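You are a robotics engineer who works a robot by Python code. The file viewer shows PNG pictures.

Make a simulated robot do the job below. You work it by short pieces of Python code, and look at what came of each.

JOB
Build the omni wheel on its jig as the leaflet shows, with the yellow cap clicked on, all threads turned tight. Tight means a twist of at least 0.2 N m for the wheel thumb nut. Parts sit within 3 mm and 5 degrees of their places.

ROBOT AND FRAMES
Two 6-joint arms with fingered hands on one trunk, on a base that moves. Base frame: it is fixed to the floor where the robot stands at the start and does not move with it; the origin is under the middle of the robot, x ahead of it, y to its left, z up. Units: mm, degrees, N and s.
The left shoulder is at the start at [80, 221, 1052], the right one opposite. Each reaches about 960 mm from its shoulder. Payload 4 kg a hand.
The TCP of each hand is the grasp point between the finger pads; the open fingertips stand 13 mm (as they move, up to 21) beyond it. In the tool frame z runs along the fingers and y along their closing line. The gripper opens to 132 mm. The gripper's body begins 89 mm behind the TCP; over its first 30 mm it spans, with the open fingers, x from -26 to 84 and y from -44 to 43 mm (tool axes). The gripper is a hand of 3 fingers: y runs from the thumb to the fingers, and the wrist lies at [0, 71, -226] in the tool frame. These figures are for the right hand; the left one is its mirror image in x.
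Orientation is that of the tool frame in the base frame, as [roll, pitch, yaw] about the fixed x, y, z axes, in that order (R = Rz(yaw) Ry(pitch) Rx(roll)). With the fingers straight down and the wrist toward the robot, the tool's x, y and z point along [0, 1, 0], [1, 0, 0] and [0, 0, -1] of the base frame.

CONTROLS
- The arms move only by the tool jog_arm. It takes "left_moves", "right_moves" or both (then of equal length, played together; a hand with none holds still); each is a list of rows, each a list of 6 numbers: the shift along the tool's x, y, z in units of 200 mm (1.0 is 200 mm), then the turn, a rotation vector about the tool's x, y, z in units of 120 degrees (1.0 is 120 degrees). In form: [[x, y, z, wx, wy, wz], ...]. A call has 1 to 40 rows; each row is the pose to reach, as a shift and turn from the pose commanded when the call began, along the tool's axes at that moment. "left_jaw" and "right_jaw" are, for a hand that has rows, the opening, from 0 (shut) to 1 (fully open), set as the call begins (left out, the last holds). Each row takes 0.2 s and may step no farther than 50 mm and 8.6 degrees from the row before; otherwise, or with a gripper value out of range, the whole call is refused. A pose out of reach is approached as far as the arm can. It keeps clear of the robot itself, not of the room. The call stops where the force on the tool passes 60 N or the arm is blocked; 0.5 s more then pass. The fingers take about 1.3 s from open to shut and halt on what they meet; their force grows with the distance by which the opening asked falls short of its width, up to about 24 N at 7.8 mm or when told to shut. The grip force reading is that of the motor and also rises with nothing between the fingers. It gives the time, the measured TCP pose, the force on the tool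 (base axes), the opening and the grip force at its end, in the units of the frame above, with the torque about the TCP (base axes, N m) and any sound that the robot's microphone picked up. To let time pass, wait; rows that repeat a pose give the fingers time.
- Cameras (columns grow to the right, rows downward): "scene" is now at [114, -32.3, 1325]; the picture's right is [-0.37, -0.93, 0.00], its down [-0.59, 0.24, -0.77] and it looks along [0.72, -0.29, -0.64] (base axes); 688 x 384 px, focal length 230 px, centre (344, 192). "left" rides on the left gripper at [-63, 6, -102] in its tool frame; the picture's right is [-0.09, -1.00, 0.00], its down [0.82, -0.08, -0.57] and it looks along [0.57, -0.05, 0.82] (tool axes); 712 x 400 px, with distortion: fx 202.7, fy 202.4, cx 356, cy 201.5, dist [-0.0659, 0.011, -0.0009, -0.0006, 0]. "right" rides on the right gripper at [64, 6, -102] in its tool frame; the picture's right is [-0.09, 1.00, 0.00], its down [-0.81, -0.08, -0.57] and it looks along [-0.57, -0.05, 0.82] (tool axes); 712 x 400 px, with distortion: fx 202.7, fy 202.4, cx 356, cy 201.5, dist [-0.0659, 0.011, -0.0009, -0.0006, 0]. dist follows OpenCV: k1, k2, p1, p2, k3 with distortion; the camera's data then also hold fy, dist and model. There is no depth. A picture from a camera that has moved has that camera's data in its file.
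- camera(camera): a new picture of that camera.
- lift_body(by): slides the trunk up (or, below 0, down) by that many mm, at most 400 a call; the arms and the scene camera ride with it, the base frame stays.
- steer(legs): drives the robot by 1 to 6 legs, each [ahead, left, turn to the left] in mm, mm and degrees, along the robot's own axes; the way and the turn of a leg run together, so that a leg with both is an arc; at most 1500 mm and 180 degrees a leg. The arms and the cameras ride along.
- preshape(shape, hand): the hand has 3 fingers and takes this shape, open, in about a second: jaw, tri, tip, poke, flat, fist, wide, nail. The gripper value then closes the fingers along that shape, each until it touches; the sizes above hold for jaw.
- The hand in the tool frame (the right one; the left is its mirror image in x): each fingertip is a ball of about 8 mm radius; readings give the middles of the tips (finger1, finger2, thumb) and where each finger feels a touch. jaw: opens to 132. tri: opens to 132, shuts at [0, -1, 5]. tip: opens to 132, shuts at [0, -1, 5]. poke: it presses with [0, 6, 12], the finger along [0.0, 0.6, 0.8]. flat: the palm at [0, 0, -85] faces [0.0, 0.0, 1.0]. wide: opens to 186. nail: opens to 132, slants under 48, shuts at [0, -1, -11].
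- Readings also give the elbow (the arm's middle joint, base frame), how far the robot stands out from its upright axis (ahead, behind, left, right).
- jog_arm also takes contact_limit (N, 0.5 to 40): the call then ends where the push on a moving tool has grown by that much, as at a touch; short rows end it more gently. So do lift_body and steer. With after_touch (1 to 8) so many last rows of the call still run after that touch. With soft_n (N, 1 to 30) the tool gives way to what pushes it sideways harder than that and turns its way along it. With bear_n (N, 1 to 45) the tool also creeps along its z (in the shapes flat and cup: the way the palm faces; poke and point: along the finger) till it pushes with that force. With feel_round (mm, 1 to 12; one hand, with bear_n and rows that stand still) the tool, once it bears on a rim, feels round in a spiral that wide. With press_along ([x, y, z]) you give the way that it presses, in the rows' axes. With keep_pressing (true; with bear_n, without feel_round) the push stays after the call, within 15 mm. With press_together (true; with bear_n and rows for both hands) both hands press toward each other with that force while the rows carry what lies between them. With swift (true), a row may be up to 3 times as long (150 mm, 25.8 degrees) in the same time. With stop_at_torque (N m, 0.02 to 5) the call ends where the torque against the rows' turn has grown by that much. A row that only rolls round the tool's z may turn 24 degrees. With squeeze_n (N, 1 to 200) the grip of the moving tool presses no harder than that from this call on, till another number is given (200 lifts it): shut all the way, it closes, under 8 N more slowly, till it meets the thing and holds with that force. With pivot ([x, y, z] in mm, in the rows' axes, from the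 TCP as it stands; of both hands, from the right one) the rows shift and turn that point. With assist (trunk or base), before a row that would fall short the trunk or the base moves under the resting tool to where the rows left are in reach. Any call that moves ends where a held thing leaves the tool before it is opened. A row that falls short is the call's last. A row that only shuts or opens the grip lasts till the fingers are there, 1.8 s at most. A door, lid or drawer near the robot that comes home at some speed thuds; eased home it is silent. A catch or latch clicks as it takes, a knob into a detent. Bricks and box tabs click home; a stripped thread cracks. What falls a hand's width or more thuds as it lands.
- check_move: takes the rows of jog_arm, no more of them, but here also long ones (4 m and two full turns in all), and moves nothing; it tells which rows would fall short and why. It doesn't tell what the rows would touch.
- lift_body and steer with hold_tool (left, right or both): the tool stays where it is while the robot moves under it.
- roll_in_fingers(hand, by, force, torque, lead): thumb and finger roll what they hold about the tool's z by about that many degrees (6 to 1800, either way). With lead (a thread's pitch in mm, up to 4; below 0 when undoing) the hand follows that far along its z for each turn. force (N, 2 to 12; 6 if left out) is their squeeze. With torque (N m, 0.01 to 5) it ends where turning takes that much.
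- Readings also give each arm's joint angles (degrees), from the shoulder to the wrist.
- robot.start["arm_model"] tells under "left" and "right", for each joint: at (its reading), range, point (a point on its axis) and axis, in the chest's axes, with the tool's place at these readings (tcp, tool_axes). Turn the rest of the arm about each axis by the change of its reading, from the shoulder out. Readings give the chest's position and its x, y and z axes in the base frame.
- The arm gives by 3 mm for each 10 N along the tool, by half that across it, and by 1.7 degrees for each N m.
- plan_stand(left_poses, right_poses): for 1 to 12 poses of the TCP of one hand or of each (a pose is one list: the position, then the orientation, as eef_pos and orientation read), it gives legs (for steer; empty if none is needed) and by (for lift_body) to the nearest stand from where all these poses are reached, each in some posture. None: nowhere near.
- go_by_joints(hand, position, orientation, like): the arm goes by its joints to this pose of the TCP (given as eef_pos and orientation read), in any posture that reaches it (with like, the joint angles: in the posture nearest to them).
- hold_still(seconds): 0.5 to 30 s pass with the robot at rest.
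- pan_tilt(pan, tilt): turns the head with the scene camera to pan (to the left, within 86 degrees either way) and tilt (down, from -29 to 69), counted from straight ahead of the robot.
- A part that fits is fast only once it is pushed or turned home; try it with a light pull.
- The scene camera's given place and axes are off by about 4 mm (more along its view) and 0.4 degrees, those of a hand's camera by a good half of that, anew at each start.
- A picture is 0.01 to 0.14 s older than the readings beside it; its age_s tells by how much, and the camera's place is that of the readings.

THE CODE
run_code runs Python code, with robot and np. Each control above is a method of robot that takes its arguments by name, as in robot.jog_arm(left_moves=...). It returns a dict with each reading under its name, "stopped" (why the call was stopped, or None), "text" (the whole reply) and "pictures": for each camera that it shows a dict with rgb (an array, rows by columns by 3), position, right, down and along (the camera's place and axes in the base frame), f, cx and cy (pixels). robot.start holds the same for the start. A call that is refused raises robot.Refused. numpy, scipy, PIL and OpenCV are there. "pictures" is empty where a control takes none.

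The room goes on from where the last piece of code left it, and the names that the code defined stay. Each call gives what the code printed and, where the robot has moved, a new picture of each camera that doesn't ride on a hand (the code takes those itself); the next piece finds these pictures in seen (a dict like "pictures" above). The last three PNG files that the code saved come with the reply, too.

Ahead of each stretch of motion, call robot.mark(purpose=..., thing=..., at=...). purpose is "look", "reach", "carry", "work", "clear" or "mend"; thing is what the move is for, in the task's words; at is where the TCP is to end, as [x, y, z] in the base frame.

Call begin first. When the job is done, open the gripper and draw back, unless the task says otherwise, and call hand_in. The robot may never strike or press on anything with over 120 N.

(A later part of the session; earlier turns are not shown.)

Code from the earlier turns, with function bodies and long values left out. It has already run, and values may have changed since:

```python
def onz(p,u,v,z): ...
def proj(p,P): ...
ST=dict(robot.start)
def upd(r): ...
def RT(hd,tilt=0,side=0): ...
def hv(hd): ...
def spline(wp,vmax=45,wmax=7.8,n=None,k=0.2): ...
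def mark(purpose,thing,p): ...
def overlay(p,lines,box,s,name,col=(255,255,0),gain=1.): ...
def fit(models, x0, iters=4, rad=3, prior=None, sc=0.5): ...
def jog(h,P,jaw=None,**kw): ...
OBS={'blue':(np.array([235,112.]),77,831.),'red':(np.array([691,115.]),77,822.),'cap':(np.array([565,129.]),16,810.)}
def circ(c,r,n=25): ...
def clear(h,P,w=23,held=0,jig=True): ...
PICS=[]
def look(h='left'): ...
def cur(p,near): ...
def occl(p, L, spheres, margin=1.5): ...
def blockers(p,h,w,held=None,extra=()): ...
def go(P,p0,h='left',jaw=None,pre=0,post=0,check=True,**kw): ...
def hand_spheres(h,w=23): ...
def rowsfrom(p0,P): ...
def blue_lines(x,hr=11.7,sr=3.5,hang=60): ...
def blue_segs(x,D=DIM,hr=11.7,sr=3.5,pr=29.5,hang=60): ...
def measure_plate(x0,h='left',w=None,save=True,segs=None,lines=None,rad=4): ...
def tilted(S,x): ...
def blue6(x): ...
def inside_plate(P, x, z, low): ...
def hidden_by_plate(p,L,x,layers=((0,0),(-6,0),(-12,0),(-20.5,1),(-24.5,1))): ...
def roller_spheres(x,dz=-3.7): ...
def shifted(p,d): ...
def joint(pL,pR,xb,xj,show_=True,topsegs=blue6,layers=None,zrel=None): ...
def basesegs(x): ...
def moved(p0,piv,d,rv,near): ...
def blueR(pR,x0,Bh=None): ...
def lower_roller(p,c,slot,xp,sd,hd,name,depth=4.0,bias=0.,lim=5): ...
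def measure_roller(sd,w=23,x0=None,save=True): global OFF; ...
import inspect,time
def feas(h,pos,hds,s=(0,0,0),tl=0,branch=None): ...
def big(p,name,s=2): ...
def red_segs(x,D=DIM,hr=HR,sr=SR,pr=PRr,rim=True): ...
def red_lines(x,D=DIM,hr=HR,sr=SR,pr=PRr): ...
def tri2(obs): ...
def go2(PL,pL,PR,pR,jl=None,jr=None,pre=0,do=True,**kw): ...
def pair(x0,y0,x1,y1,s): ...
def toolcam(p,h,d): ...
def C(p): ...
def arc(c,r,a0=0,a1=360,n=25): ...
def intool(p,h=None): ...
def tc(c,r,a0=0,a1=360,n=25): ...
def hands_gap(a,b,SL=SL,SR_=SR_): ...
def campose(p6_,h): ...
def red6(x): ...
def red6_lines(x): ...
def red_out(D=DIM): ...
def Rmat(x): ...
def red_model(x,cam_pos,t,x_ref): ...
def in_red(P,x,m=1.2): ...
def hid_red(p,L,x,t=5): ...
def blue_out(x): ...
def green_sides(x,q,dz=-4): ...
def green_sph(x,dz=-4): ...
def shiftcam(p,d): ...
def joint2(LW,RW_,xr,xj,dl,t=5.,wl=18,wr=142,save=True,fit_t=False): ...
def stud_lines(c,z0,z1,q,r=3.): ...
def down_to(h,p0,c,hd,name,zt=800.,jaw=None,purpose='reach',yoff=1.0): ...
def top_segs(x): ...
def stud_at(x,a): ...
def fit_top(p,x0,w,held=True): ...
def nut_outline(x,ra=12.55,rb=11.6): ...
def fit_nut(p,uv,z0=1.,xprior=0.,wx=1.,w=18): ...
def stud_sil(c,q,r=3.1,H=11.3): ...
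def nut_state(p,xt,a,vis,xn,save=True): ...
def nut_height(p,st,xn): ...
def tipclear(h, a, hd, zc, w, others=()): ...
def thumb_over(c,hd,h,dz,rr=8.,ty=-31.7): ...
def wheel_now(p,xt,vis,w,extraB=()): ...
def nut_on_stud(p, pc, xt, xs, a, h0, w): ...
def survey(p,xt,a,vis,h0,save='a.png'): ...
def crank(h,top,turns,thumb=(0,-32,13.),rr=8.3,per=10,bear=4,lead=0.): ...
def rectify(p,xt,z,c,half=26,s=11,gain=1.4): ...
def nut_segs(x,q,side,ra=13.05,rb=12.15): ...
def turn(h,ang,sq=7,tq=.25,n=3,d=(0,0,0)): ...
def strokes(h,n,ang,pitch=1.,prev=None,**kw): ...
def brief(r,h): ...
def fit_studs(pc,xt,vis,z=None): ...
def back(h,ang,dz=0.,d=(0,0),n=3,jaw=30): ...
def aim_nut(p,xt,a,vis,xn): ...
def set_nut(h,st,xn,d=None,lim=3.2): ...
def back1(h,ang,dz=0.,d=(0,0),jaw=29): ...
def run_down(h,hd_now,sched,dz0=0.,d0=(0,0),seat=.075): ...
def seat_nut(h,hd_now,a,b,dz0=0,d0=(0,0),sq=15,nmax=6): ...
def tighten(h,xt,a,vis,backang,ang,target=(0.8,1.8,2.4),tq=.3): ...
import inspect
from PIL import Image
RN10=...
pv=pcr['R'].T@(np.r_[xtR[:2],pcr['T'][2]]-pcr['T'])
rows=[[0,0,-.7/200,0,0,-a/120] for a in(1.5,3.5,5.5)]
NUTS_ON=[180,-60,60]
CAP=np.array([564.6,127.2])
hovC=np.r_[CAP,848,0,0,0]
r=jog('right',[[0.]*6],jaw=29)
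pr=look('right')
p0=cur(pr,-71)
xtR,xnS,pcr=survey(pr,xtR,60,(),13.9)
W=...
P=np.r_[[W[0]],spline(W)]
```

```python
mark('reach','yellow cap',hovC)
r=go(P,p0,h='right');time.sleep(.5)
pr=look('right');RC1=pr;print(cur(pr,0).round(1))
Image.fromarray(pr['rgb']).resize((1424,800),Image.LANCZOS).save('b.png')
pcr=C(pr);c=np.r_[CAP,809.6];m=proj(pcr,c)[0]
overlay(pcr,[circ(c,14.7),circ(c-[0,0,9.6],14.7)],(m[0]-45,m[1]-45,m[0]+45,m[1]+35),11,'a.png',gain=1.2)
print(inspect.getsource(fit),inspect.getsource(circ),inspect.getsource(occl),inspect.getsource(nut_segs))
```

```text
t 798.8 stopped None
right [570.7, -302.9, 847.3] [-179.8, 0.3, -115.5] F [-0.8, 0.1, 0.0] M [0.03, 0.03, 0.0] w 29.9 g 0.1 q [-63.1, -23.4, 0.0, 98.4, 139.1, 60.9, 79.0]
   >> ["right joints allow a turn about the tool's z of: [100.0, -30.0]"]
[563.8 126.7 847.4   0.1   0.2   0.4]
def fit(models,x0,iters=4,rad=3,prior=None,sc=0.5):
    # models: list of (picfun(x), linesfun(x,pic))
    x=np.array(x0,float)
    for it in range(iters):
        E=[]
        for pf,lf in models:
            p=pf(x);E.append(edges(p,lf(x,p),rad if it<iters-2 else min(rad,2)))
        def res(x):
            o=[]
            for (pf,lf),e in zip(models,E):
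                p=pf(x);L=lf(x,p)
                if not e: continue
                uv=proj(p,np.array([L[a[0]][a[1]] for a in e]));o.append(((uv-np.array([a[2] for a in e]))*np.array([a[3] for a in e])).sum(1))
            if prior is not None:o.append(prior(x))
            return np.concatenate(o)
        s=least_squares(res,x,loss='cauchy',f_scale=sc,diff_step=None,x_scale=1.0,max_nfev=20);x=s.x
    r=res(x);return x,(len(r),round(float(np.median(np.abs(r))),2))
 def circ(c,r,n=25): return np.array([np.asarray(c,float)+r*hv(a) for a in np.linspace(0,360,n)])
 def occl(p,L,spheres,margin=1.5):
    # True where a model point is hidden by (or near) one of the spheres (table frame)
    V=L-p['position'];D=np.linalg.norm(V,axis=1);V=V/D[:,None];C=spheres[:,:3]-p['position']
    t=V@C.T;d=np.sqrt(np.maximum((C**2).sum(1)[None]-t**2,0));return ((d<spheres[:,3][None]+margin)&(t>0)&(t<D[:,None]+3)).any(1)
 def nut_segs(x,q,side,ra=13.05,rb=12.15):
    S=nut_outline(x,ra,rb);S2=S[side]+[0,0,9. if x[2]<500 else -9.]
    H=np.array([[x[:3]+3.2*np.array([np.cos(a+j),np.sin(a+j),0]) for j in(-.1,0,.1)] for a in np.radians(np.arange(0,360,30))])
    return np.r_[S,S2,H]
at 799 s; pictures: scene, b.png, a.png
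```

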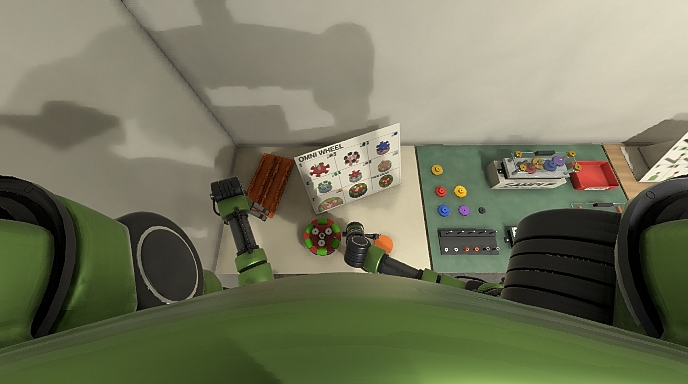

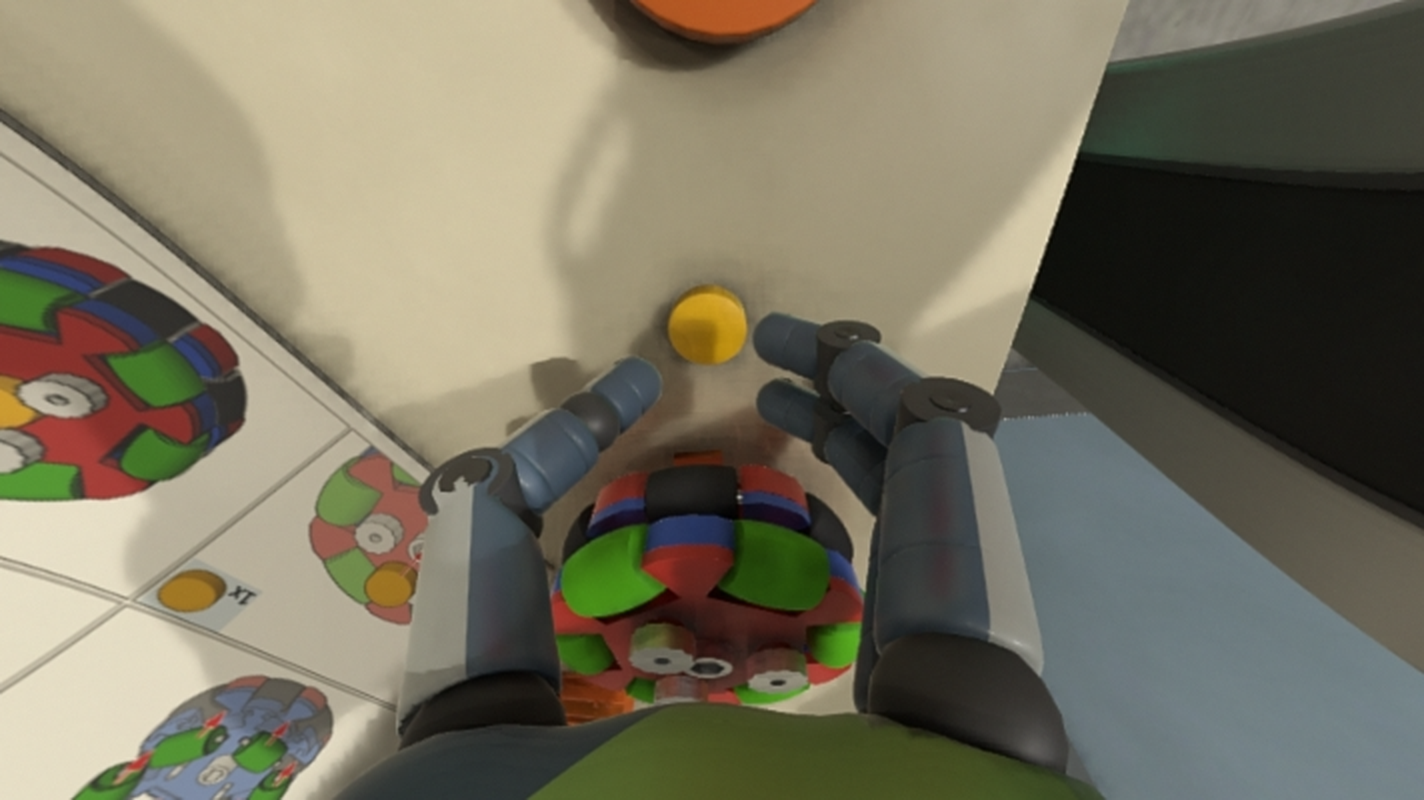

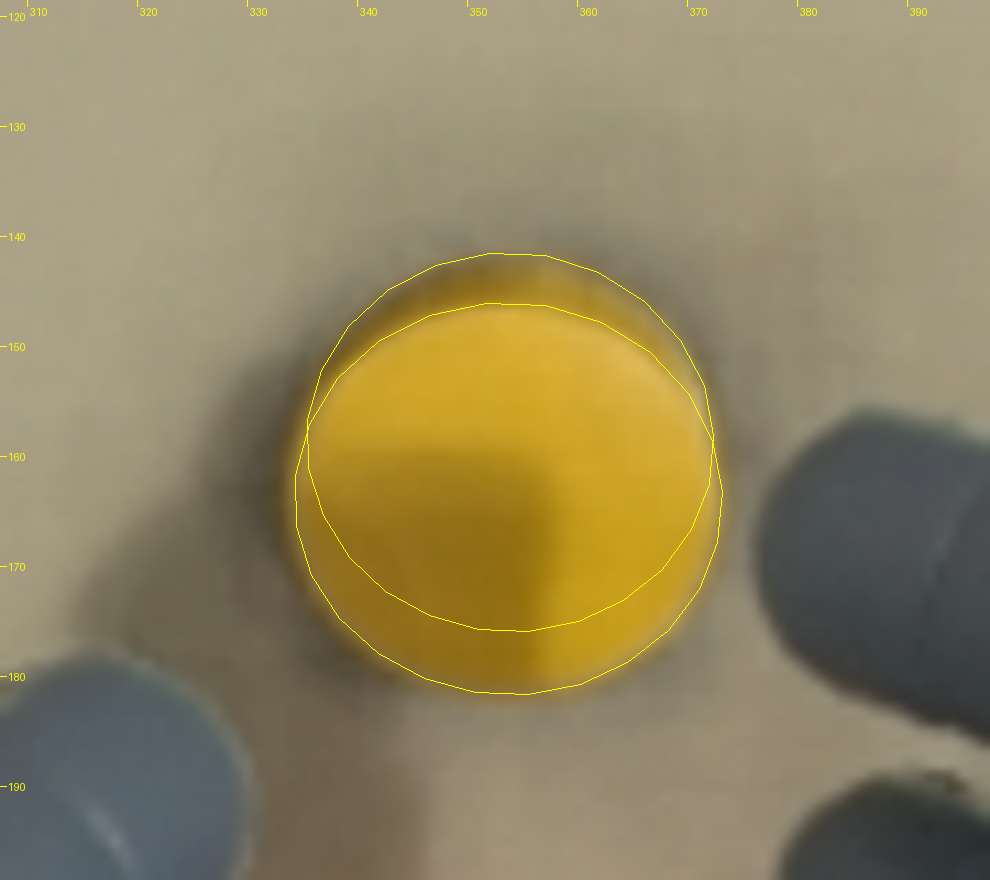

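```python
c=np.r_[CAP,805.];L=[]
for i,p in enumerate(PICS):
    try:
        pc_=C(p);v=c-pc_['position'];D=np.linalg.norm(v);el=np.degrees(np.arcsin(-v[2]/D));m=proj(pc_,c)[0]
        if 15<m[0]<695 and 15<m[1]<385 and v@pc_['along']>0:
            px=np.asarray(p['rgb'])[int(m[1]),int(m[0])].astype(float)
            if px[0]>1.8*px[2] and px[1]>1.5*px[2] and px[0]>px[1]>.6*px[0]: L.append((round(el),round(D),i,m.round().tolist()))
    except Exception as e: pass
L.sort();print(len(L),L[:25])
ims=[]
for el,D,i,m in L[:5]+[x for x in sorted(L,key=lambda a:a[1])[:3]]:
    w=int(max(12,30*203/D*1.3));im=Image.fromarray(PICS[i]['rgb']).crop((int(m[0])-w,int(m[1])-w,int(m[0])+w,int(m[1])+w)).resize((350,350),Image.BICUBIC);ims.append(im)
S=Image.new('RGB',(1400,700))
for k,im in enumerate(ims):S.paste(im,(350*(k%4),350*(k//4)))
S.save('a.png')
im=Image.fromarray(RN10['rgb']).crop((50,70,290,210)).resize((1440,840),Image.BICUBIC);im.save('b.png')
```

```text
71 [(31, 226, 100, [362.0, 287.0]), (31, 226, 102, [362.0, 287.0]), (32, 226, 98, [362.0, 283.0]), (40, 251, 96, [363.0, 256.0]), (42, 241, 46, [279.0, 237.0]), (42, 241, 48, [279.0, 237.0]), (42, 278, 66, [248.0, 39.0]), (48, 416, 94, [491.0, 76.0]), (49, 244, 132, [470.0, 182.0]), (49, 273, 50, [291.0, 212.0]), (51, 238, 178, [187.0, 100.0]), (51, 239, 179, [187.0, 105.0]), (52, 235, 181, [179.0, 70.0]), (52, 235, 182, [179.0, 70.0]), (52, 236, 173, [184.0, 80.0]), (52, 236, 180, [182.0, 88.0]), (52, 237, 172, [184.0, 82.0]), (52, 242, 117, [475.0, 163.0]), (52, 246, 114, [475.0, 160.0]), (52, 247, 115, [474.0, 160.0]), (53, 235, 170, [188.0, 89.0]), (53, 236, 177, [184.0, 83.0]), (53, 250, 113, [469.0, 159.0]), (54, 228, 175, [185.0, 53.0]), (54, 228, 176, [186.0, 53.0])]
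at 799 s; pictures: a.png, b.png
```

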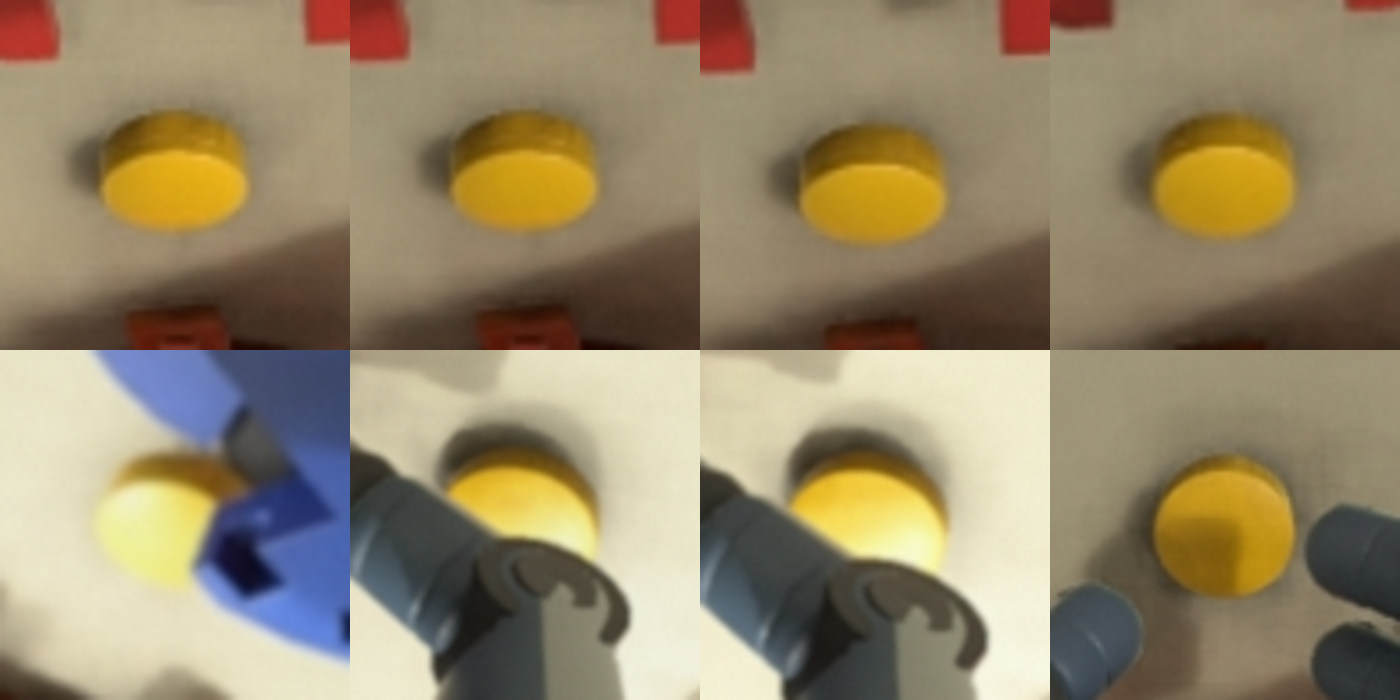

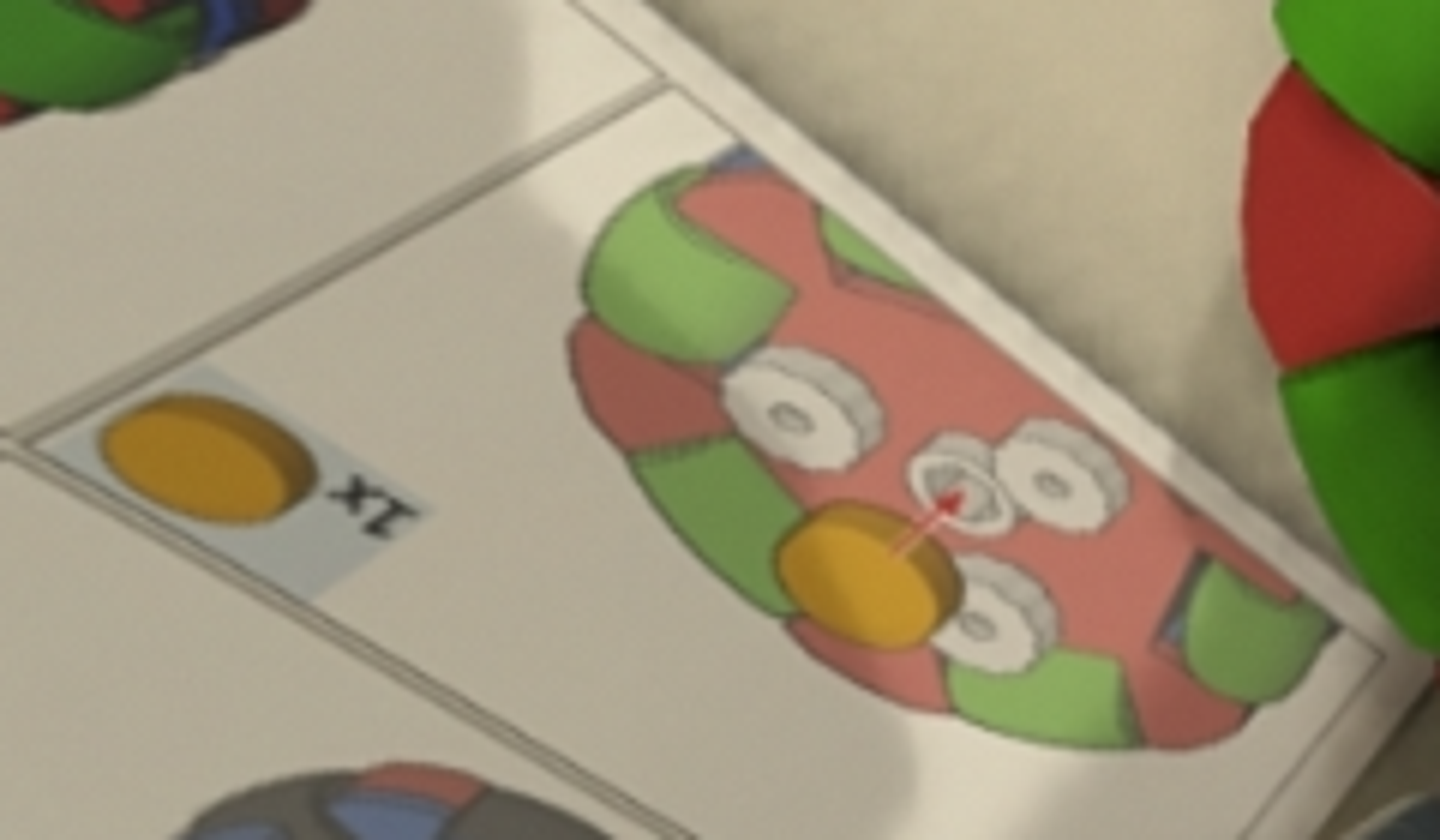

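```python
def cap_segs(x,q,r,hh,up=-1):
    # x: top centre; up=-1 in the tool frame (z down), +1 in the table frame
    A=np.radians(np.arange(0,360,10));S=np.array([[x[:3]+r*np.array([np.cos(a+j),np.sin(a+j),0]) for j in(-.05,0,.05)] for a in A])
    return S
def fit_cap(p,x0,r=14.8,hh=9.6,free_r=False,xprior=None,save='b.png'):
    h=p['hand'];q=intool(p);B=np.array([np.r_[t,8.6] for t in ST[h+'_fingertips']])
    S0=cap_segs(np.array(x0,float),q,r,hh)[:,1];side=(S0[:,0]-x0[0])>7
    def lf(x,q_=None):
        S=cap_segs(x,q,x[3],hh);return np.r_[S,S[side]+[0,0,x[4]]]
    x=np.r_[x0[:3],r,hh];k=~occl(q,lf(x)[:,1],B,0)
    pri=lambda x:np.r_[np.repeat((x[3]-r)*(0.05 if free_r else 5),10),np.repeat((x[4]-hh)*.05,5),np.repeat((x[0]-(xprior or 0))*(0 if xprior is None else .2),10)]
    x,qq=fit([(lambda x:q,lambda x,q_:lf(x)[k])],x,iters=6,rad=3,sc=.4,prior=pri)
    if save: m=proj(q,x[:3])[0];overlay(q,list(lf(x)[k]),(m[0]-50,m[1]-45,m[0]+50,m[1]+35),9,save,gain=1.2)
    return x,qq
x0=pcr['R'].T@(np.r_[CAP,809.6]-pcr['T']);xc,qq=fit_cap(pr,x0);print(x0,xc,qq)
c=onz(pcr,*proj(intool(pr),xc[:3])[0],810.);print(c)
p0=cur(pr,0)
pr=down_to('right',p0,c,0,'yellow cap',zt=800.,jaw=42,yoff=2.0);RC2=pr
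print(cur(pr,0).round(1),ST['right_fingertips'])
xc2,qq=fit_cap(pr,np.array([0,2,5.]),save='a.png');print(xc2,qq)
```

```text
[ 1.  -0.4 37.8] [ 0.6 -0.7 38.5 14.8 -0.1] (74, 0.03)
[564.7 127.5 810. ]
t 801.9 stopped None
right [572.9, -303.5, 815.7] [-179.8, 0.3, -115.6] F [-0.5, -0.6, -0.7] M [-0.01, 0.01, -0.03] w 42.7 g 0.0 q [-62.2, -21.2, 0.0, 91.3, 137.2, 56.7, 82.2]
   >> ["right joints allow a turn about the tool's z of: [100.0, -30.0]", 'a touch in row 7; it went on from row 10']
[564.3 131.2 817.   -0.    0.2   0.3] [[11.8, 28.7, 6.4], [-12.3, 29.2, 5.3], [0.0, -30.3, 3.6]]
[ 0.2  2.9  7.2 14.8  9. ] (72, 0.03)
at 802 s; pictures: scene, b.png, a.png
```

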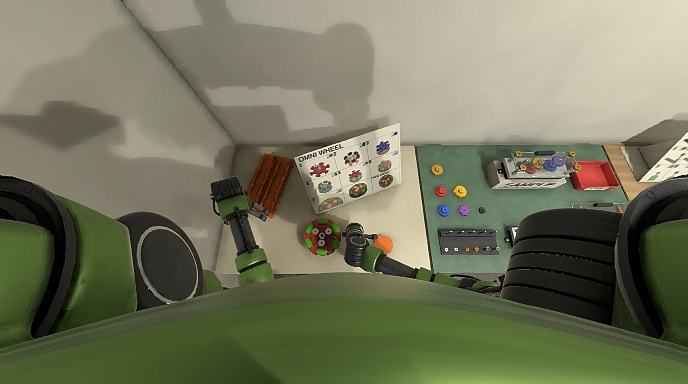

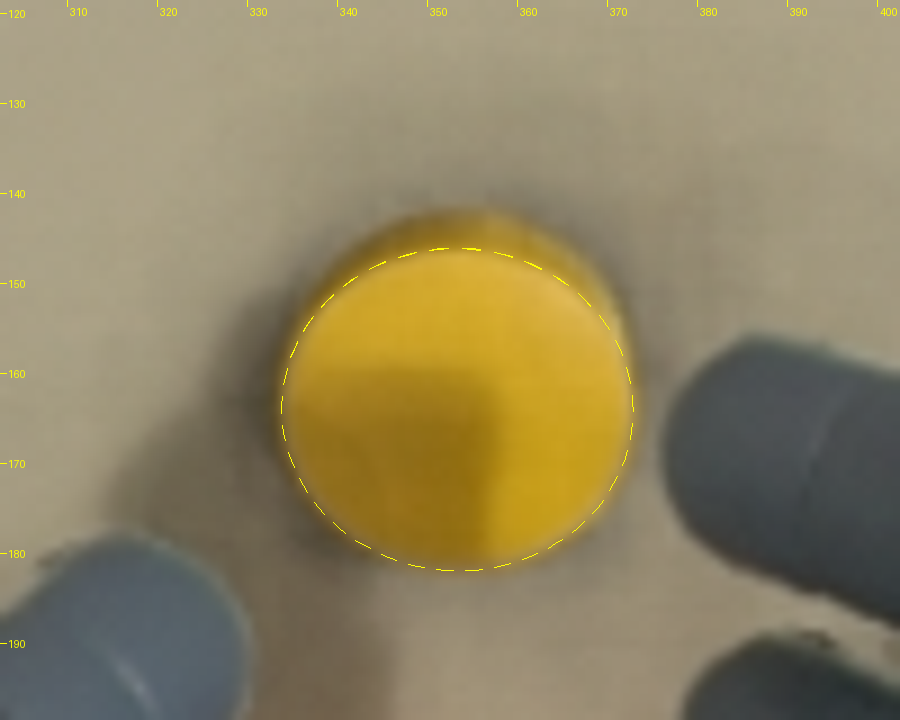

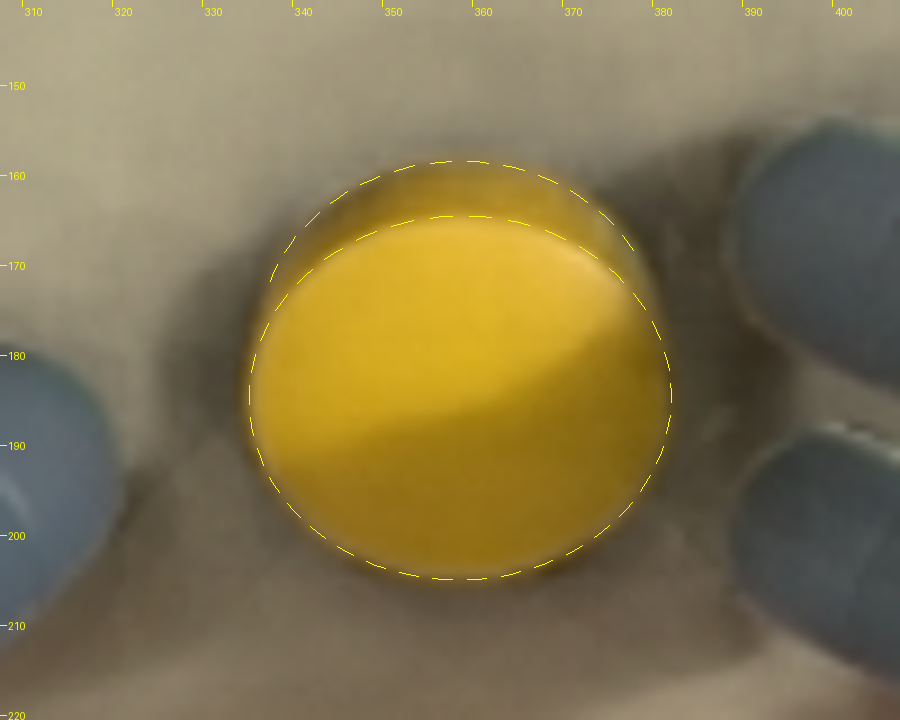

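```python
p0=cur(pr,0);p0[2]-=1.3
hovH=np.r_[438.,140.5,907.,0.4,0,0];hovH[:3]-=RT(0.4)@[0,2.3,0]
W=[p0+[0,0,6,0,0,0],p0+[0,0,30,0,0,0],[560,132,885,0,0,0],[535,135,912,0,0,0],[480,140,918,0,0,0],hovH+[6,0,6,0,0,0],hovH]
P=np.r_[[W[0]],spline(W,vmax=26)];print(P.round(0));print(clear('right',P,26,held=np.array([[a,b+2.3,11,6] for a,b in((10,0),(-10,0),(0,10),(0,-10))])))
print(robot.check_move(right_moves=rowsfrom(p0,P))['text'])
mark('reach','yellow cap',p0)
r=jog('right',[[0,.4/200,1.3/200,0,0,0]]*3,jaw=0,squeeze_n=5);brief(r,'right');print(ST['right_fingertips'],r.get('right_touch'))
pr=look('right');xc3,qq=fit_cap(pr,xc2[:3]-[0,.4,1.3],hh=9.,save='a.png');print(xc3,qq)
```

```text
[[564. 131. 822.  -0.   0.   0.]
 [564. 131. 830.  -0.   0.   0.]
 [564. 131. 847.  -0.   0.   0.]
 [562. 132. 872.  -0.   0.   0.]
 [555. 133. 896.   0.   0.   0.]
 [535. 135. 912.   0.   0.   0.]
 [511. 137. 916.   0.   0.   0.]
 [485. 140. 918.   0.   0.   0.]
 [460. 142. 917.   0.   0.   0.]
 [444. 143. 913.   0.   0.   0.]
 [438. 143. 907.   0.   0.   0.]]
{'cap': (-5.4, 0), 'wheel': (5.0, 10), 'hub': (13.5, 10), 'stud': (16.7, 10)}
every row is in reach
right fingertips at the last pose, as now bent (base frame): [[608.0, -193.0, 900.0], [618.0, -171.0, 901.0], [667.0, -207.0, 902.0]]
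t 803.7 hd 0 F [-0.2, 1.1, -1.2] Mz 0.02 w 23.7 g 3.6   
[[11.3, 19.8, 4.5], [-12.1, 19.7, 5.2], [-0.2, -19.8, 3.5]] [[9.6, 15.9, 9.1], [-6.3, 14.9, 6.0], [0.2, -11.3, 6.0]]
[-0.1  2.3  6.1 14.8  8.9] (59, 0.01)
at 804 s; pictures: scene, a.png
```

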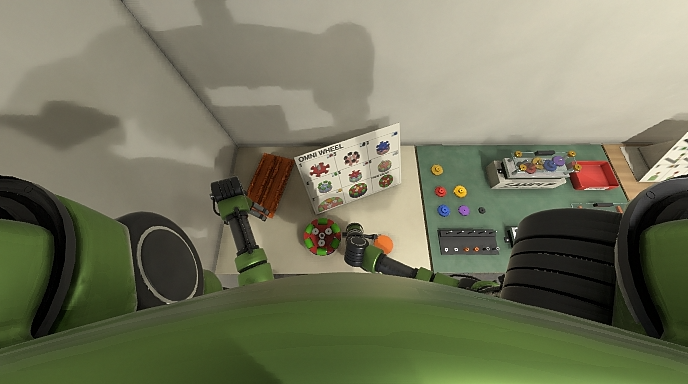

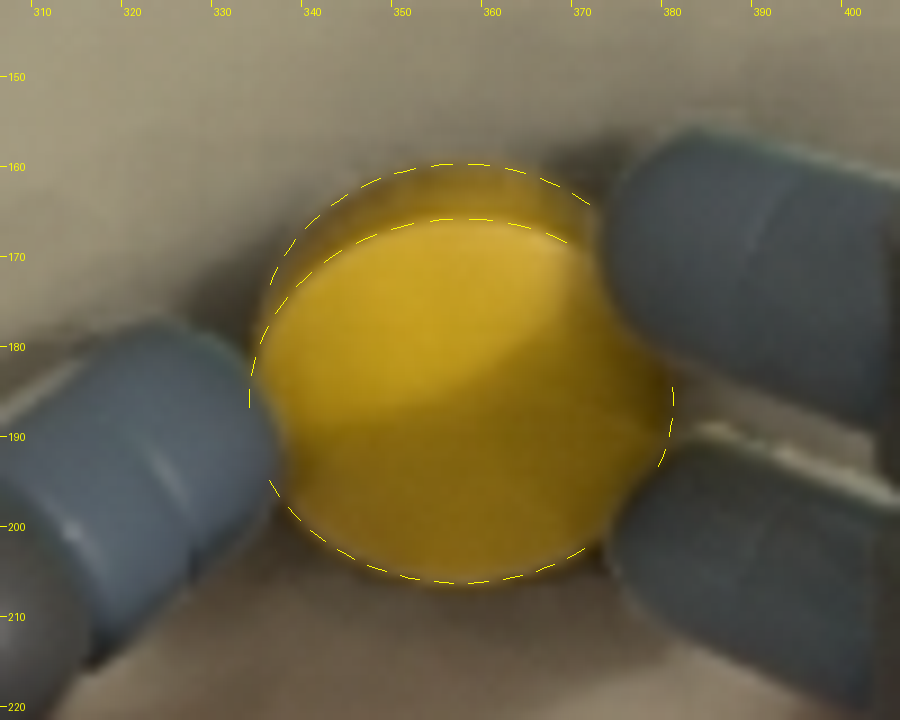

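```python
mark('carry','yellow cap',hovH)
p0=cur(pr,0)
r=jog('right',[[0,0,-3/200,0,0,0],[0,0,-8/200,0,0,0]],jaw=0,squeeze_n=3.5);brief(r,'right');print(ST['right_fingertips'],r.get('right_touch'))
pr=look('right');xc4,qq=fit_cap(pr,xc3[:3],hh=9.,save='a.png');print(xc4.round(2),qq)
```

```text
t 804.7 hd 0 F [0.5, -0.3, 0.9] Mz 0.0 w 23.5 g 3.6   
[[11.3, 19.8, 4.5], [-12.1, 19.7, 5.2], [-0.2, -19.8, 3.5]] [[8.3, 15.0, 7.0], [-7.2, 15.7, 7.6], [-0.6, -11.9, 6.4]]
[-0.4  2.3  6.9 14.8  9.1] (60, 0.01)
at 805 s; pictures: scene, a.png
```

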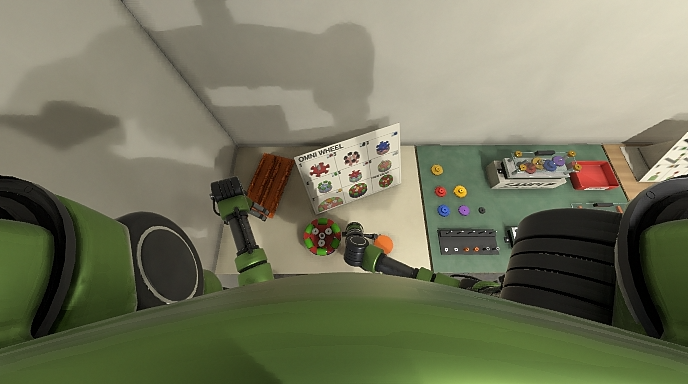

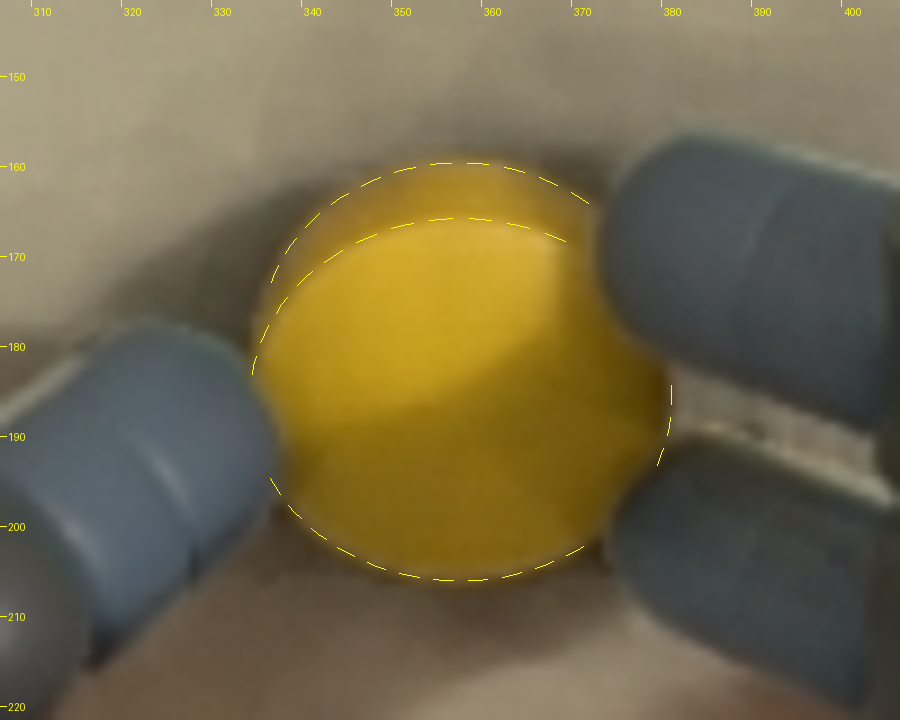

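```python
out=[]
for i in range(3):
    time.sleep(.5);p_=look('right');out.append(p_)
for p_ in out:
    xc5,qq=fit_cap(p_,xc4[:3],hh=9.,save='a.png');print(p_['t'],xc5.round(2),qq,proj(intool(p_),xc5[:3])[0].round(2))
print(proj(intool(p_),xc4[:3])[0].round(2),proj(intool(p_),xc3[:3])[0].round(2))
```

```text
804.7 [-0.4  2.3  7.  14.8  9.1] (59, 0.01) [357.7 187.2]
804.7 [-0.4  2.3  6.8 14.8  9.1] (59, 0.01) [357.7 187.2]
804.7 [-0.4  2.3  6.9 14.8  9.1] (59, 0.01) [357.7 187.2]
[357.7 187.2] [357.8 187.4]
at 805 s; pictures: a.png
```

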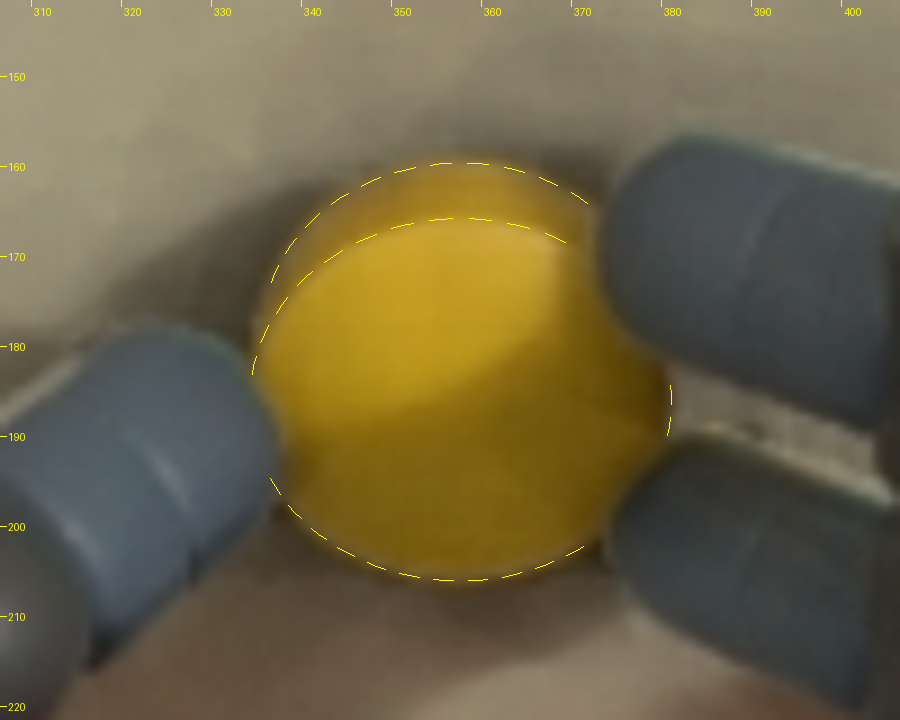

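```python
r=upd(robot.hold_still(seconds=1.5));brief(r,'right');print(ST['right_fingertips'],r.get('right_touch'))
pr=look('right');xc5,qq=fit_cap(pr,xc4[:3],hh=9.,save='a.png');print(xc5.round(2),qq,proj(intool(pr),xc5[:3])[0].tolist(),proj(intool(pr),xc4[:3])[0].tolist())
```

```text
t 806.2 hd 0 F [0.2, -0.3, -0.4] Mz -0.03 w 23.5 g 3.5   
[[11.3, 19.8, 4.5], [-12.1, 19.7, 5.2], [-0.2, -19.8, 3.5]] [[7.8, 14.9, 7.0], [-7.4, 14.9, 7.1], [-0.2, -11.7, 6.2]]
[-0.4  2.3  6.8 14.8  9.1] (59, 0.02) [357.7327775134176, 187.22950782216665] [357.69159793121247, 187.22965914534888]
at 806 s; pictures: scene, a.png
```

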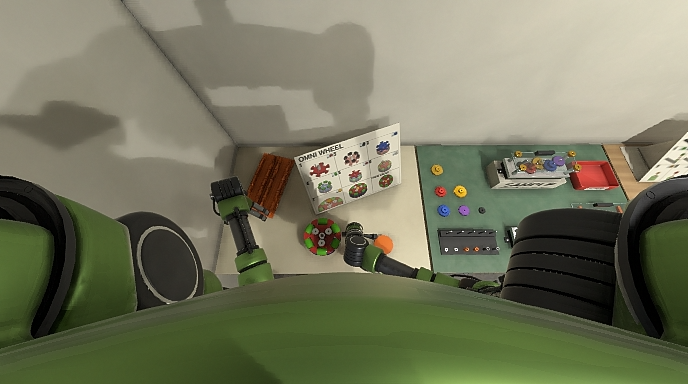

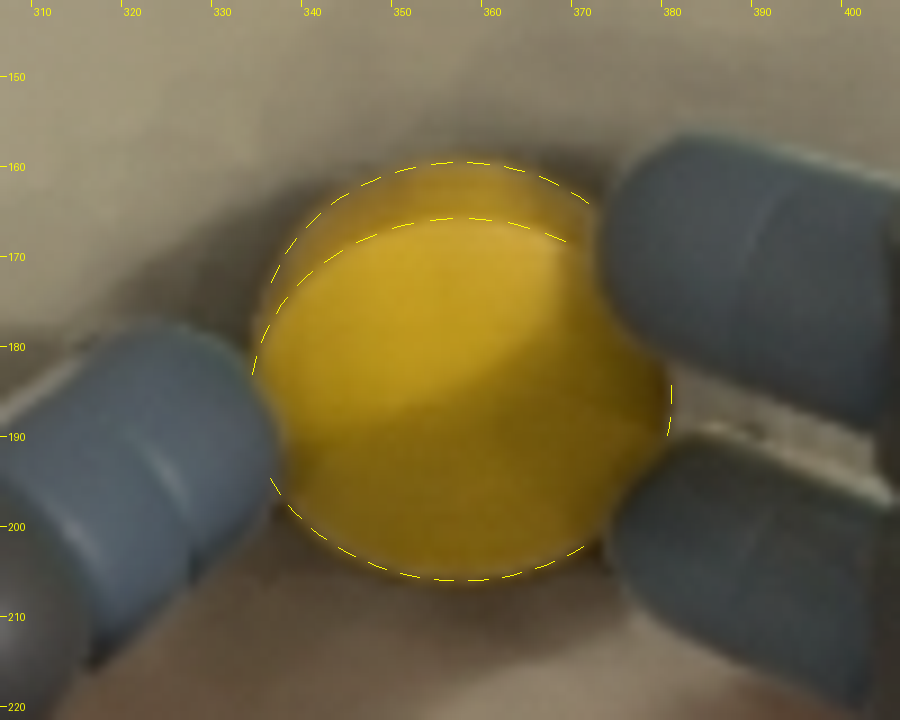

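```python
p0=cur(pr,0);print(p0.round(1))
W=[p0,p0+[0,0,24,0,0,0],[560,132,886,0,0,0],[535,135,913,0,0,0],[480,140,919,0,0,0],hovH+[6,0,6,0,0,0],hovH]
P=spline(W,vmax=22);print(len(P),clear('right',P[1:],26,held=np.array([[a,b+2.3,11,6] for a,b in((10,0),(-10,0),(0,10),(0,-10))])))
r=go(P,p0,h='right');print(r.get('right_touch'));time.sleep(.5)
pr=look('right');RC3=pr;print(cur(pr,0).round(1))
Image.fromarray(pr['rgb']).resize((1424,800),Image.LANCZOS).save('c.png')
xc6,qq=fit_cap(pr,xc5[:3],hh=9.,save='b.png');print(xc6.round(2),qq,proj(intool(pr),xc6[:3])[0].tolist())
def fit_top2(p,x0,w,capc=None):
    h=p['hand'];pc=C(p);B=blockers(pc,h,w)
    if capc is not None:B=np.r_[B,[np.r_[pc['T']+pc['R']@(capc[:3]+[0,0,4.5]),16]]]
    for a in NUTS_ON:B=np.r_[B,[np.r_[stud_at(x0,a)-[0,0,3],13.5]]]
    x=np.array(x0,float)
    for rad in(4,2):
        S=top_segs(x)[:,1];k=~occl(pc,S,B,2)&~occl(pc,S,green_sph(np.r_[x[:2],x[2]-5.5,x[3]]),-.5)
        x,qq=fit([(lambda x:pc,lambda x,q:top_segs(x)[k])],x,iters=5,rad=rad,sc=.35)
    return pc,x,qq,k
pcr,xtC,qq,k=fit_top2(pr,np.array([437.8,140.6,870.9,60.4]),ST['right_width'],xc6);print(xtC,qq)
hub=pcr['R'].T@(xtC[:3]+[0,0,7.3]-pcr['T']);print('hub in tool',hub.round(2),'off',(hub-xc6[:3]).round(2))
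m=proj(pcr,xtC[:3])[0];overlay(pcr,list(top_segs(xtC)[k])+[circ(xtC[:3]+[0,0,7.3],11)]+[circ(stud_at(xtC,a)+[0,0,2.7],3.2) for a in NUTS_ON],(m[0]-130,max(0,m[1]-110),m[0]+130,m[1]+110),4.4,'a.png',gain=1.4)
```

```text
[562.8 131.8 822.4   0.1   0.2  -0.1]
12 {'cap': (15.6, 0), 'wheel': (5.0, 10), 'hub': (13.5, 10), 'stud': (16.7, 10)}
t 809.1 stopped None
right [639.4, -195.6, 907.9] [179.7, 0.2, -115.0] F [0.2, -0.3, -0.8] M [0.01, 0.0, -0.01] w 23.5 g 3.2 q [-70.3, -7.7, 0.0, 96.2, 141.9, 75.7, 75.1]
   >> ['right_touch: [[7.5, 14.7, 7.5], [-6.9, 15.5, 6.7], [0.6, -12.2, 6.5]]', "right joints allow a turn about the tool's z of: [60.0, -40.0]"]
[[7.5, 14.7, 7.5], [-6.9, 15.5, 6.7], [0.6, -12.2, 6.5]]
[439.5 142.6 907.9   0.6  -0.4   0.2]
[ 0.5  2.2  5.5 14.8  8.8] (50, 0.01) [357.5643074863348, 187.16213775264808]
[438.7 139.3 871.2  60.3] (112, 0.13)
hub in tool [-0.8  3.1 29.5] off [-1.3  0.9 24. ]
at 809 s; pictures: scene, c.png, b.png, a.png
```

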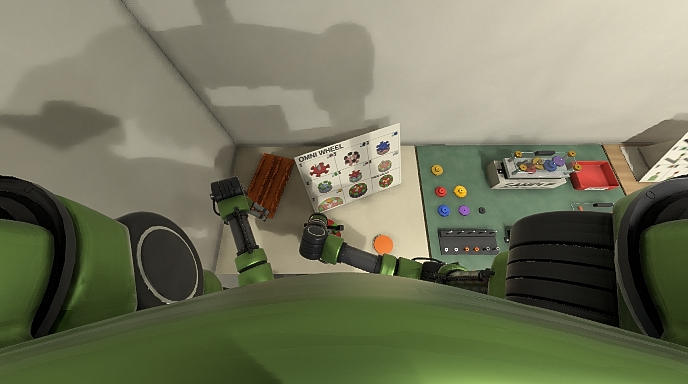

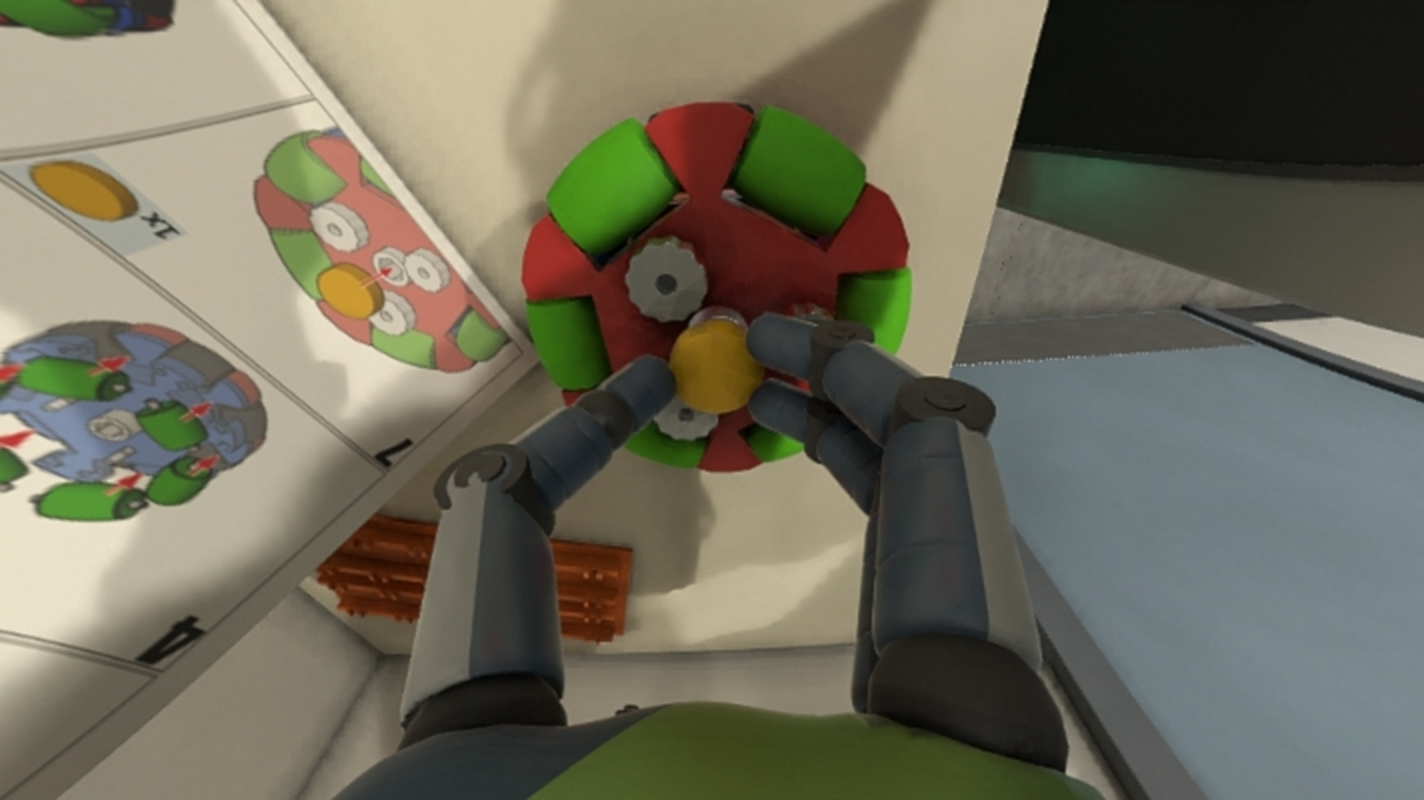

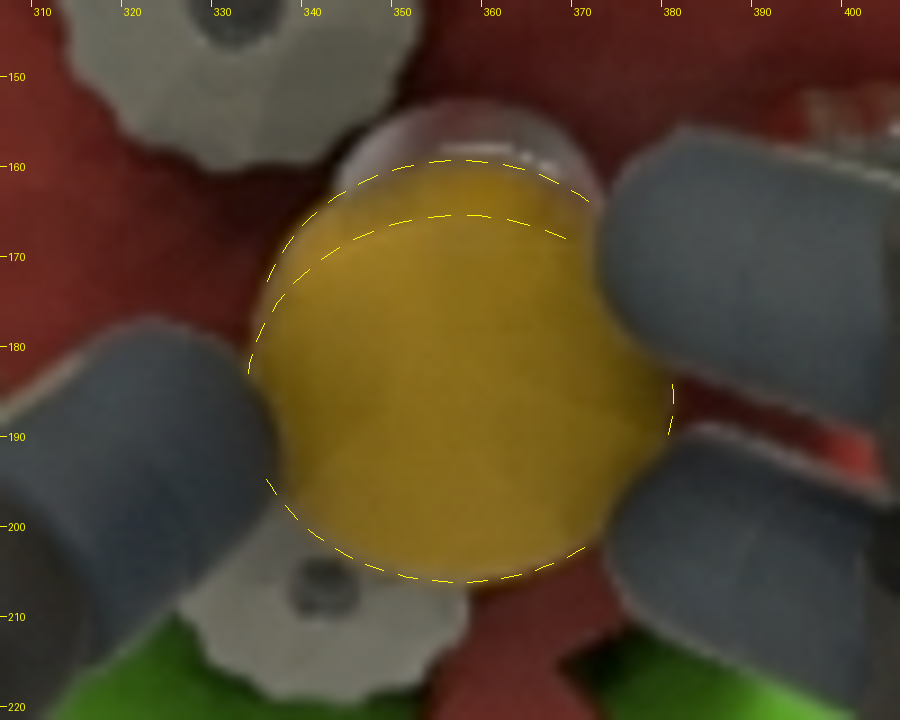

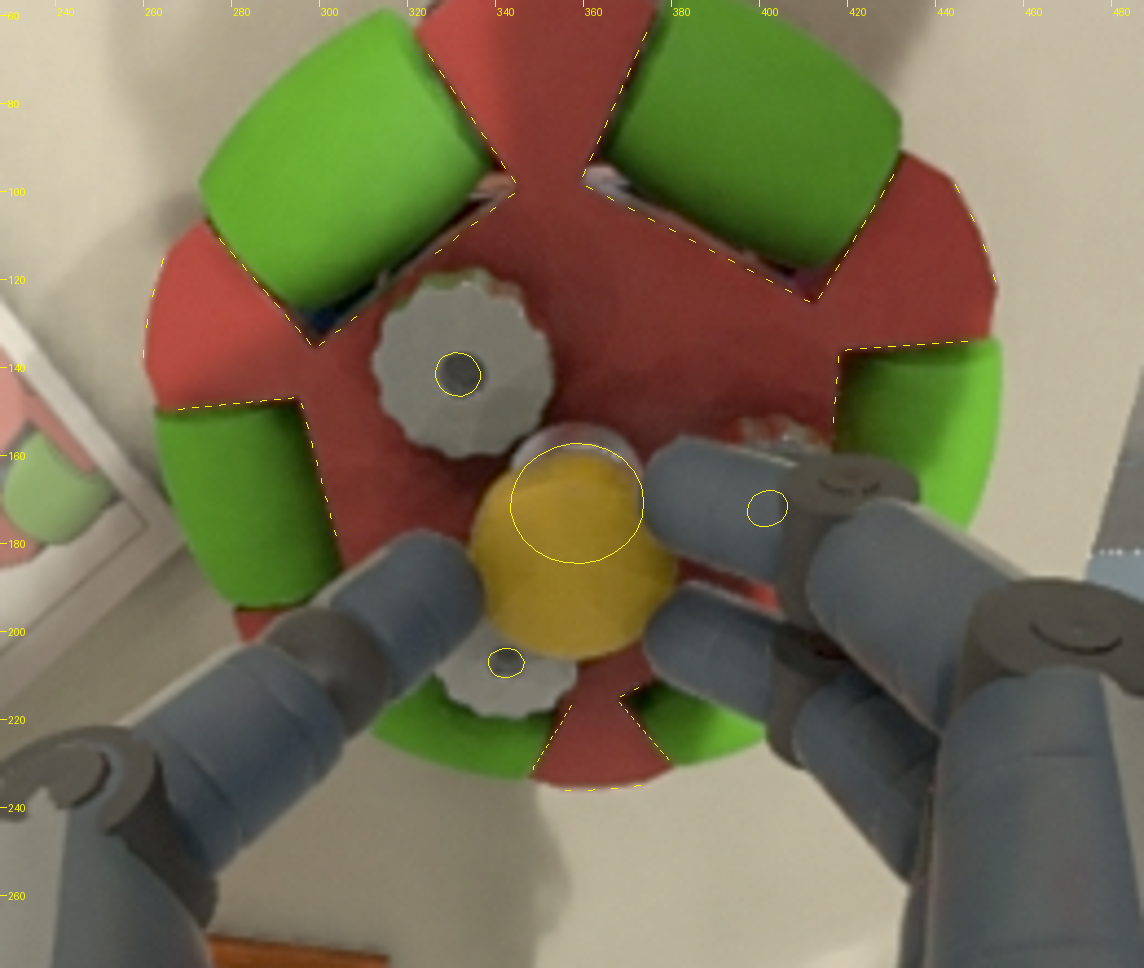

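```python
capc=np.array([0.,2.25,6.3])
def cap_aim(p,x0):
    pc,xt,qq,k=fit_top2(p,x0,ST['right_width'],capc)
    hubT=xt[:3]+[-.2,-.25,7.3];hub=pc['R'].T@(hubT-pc['T'])
    n180=pc['R'].T@(np.r_[stud_at(xt,180)[:2],xt[2]+14]-pc['T'])
    cl=[]
    for t in ST['right_fingertips'][:2]:
        t=np.array([np.sign(t[0])*12,t[1],5.5]);e=max(0,np.linalg.norm((t-n180)[:2])-12.8);cl.append(n180[2]-t[2]-np.sqrt(max(0,64-e*e)))
    print('top',xt.round(2),qq,'hub in tool',hub.round(2).tolist(),'off',(hub-capc)[:2].round(2).tolist(),'gap under cap %.1f'%(hub[2]-capc[2]-9),'fingers may sink',np.round(cl,1))
    m=proj(pc,xt[:3])[0];overlay(pc,list(top_segs(xt)[k])+[circ(hubT,11),circ(hubT-[0,0,7.3],11)]+[circ(stud_at(xt,a)+[0,0,2.7],3.2) for a in NUTS_ON],(m[0]-75,m[1]-70,m[0]+75,m[1]+60),7.5,'a.png',gain=1.5)
    return pc,xt,hub
pcr,xtC,hub=cap_aim(pr,xtC)
d=(hub-capc)[:2];mark('carry','yellow cap',pcr['T']-[0,0,11])
rows=[[d[0]/200*a,d[1]/200*a,z/200,0,0,0] for a,z in((.7,2),(1,5),(1,7.5),(1,8.7))]
r=jog('right',rows,contact_limit=2);brief(r,'right');print(r.get('right_touch'));time.sleep(.5)
pr=look('right');xc7,qq=fit_cap(pr,capc,hh=9.,save='b.png');print(xc7.round(2),qq,proj(intool(pr),xc7[:3])[0].tolist())
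pcr,xtC,hub=cap_aim(pr,xtC)
```

```text
top [438.7 139.3 871.2  60.3] (112, 0.13) hub in tool [-0.99, 3.38, 29.5] off [-0.99, 1.13] gap under cap 14.2 fingers may sink [11.8 11.1]
t 810.4 hd 1 F [0.5, -0.7, -0.0] Mz 0.02 w 23.5 g 3.3   
[[7.9, 15.4, 7.0], [-6.4, 14.6, 7.0], [0.1, -11.8, 6.4]]
[ 0.5  2.3  5.4 14.8  9.1] (56, 0.01) [357.5765512210009, 187.18335306687973]
top [436.8 139.1 870.9  60.3] (113, 0.14) hub in tool [-0.51, 2.23, 20.52] off [-0.51, -0.02] gap under cap 5.2 fingers may sink [1.8 1.7]
at 810 s; pictures: scene, b.png, a.png
```

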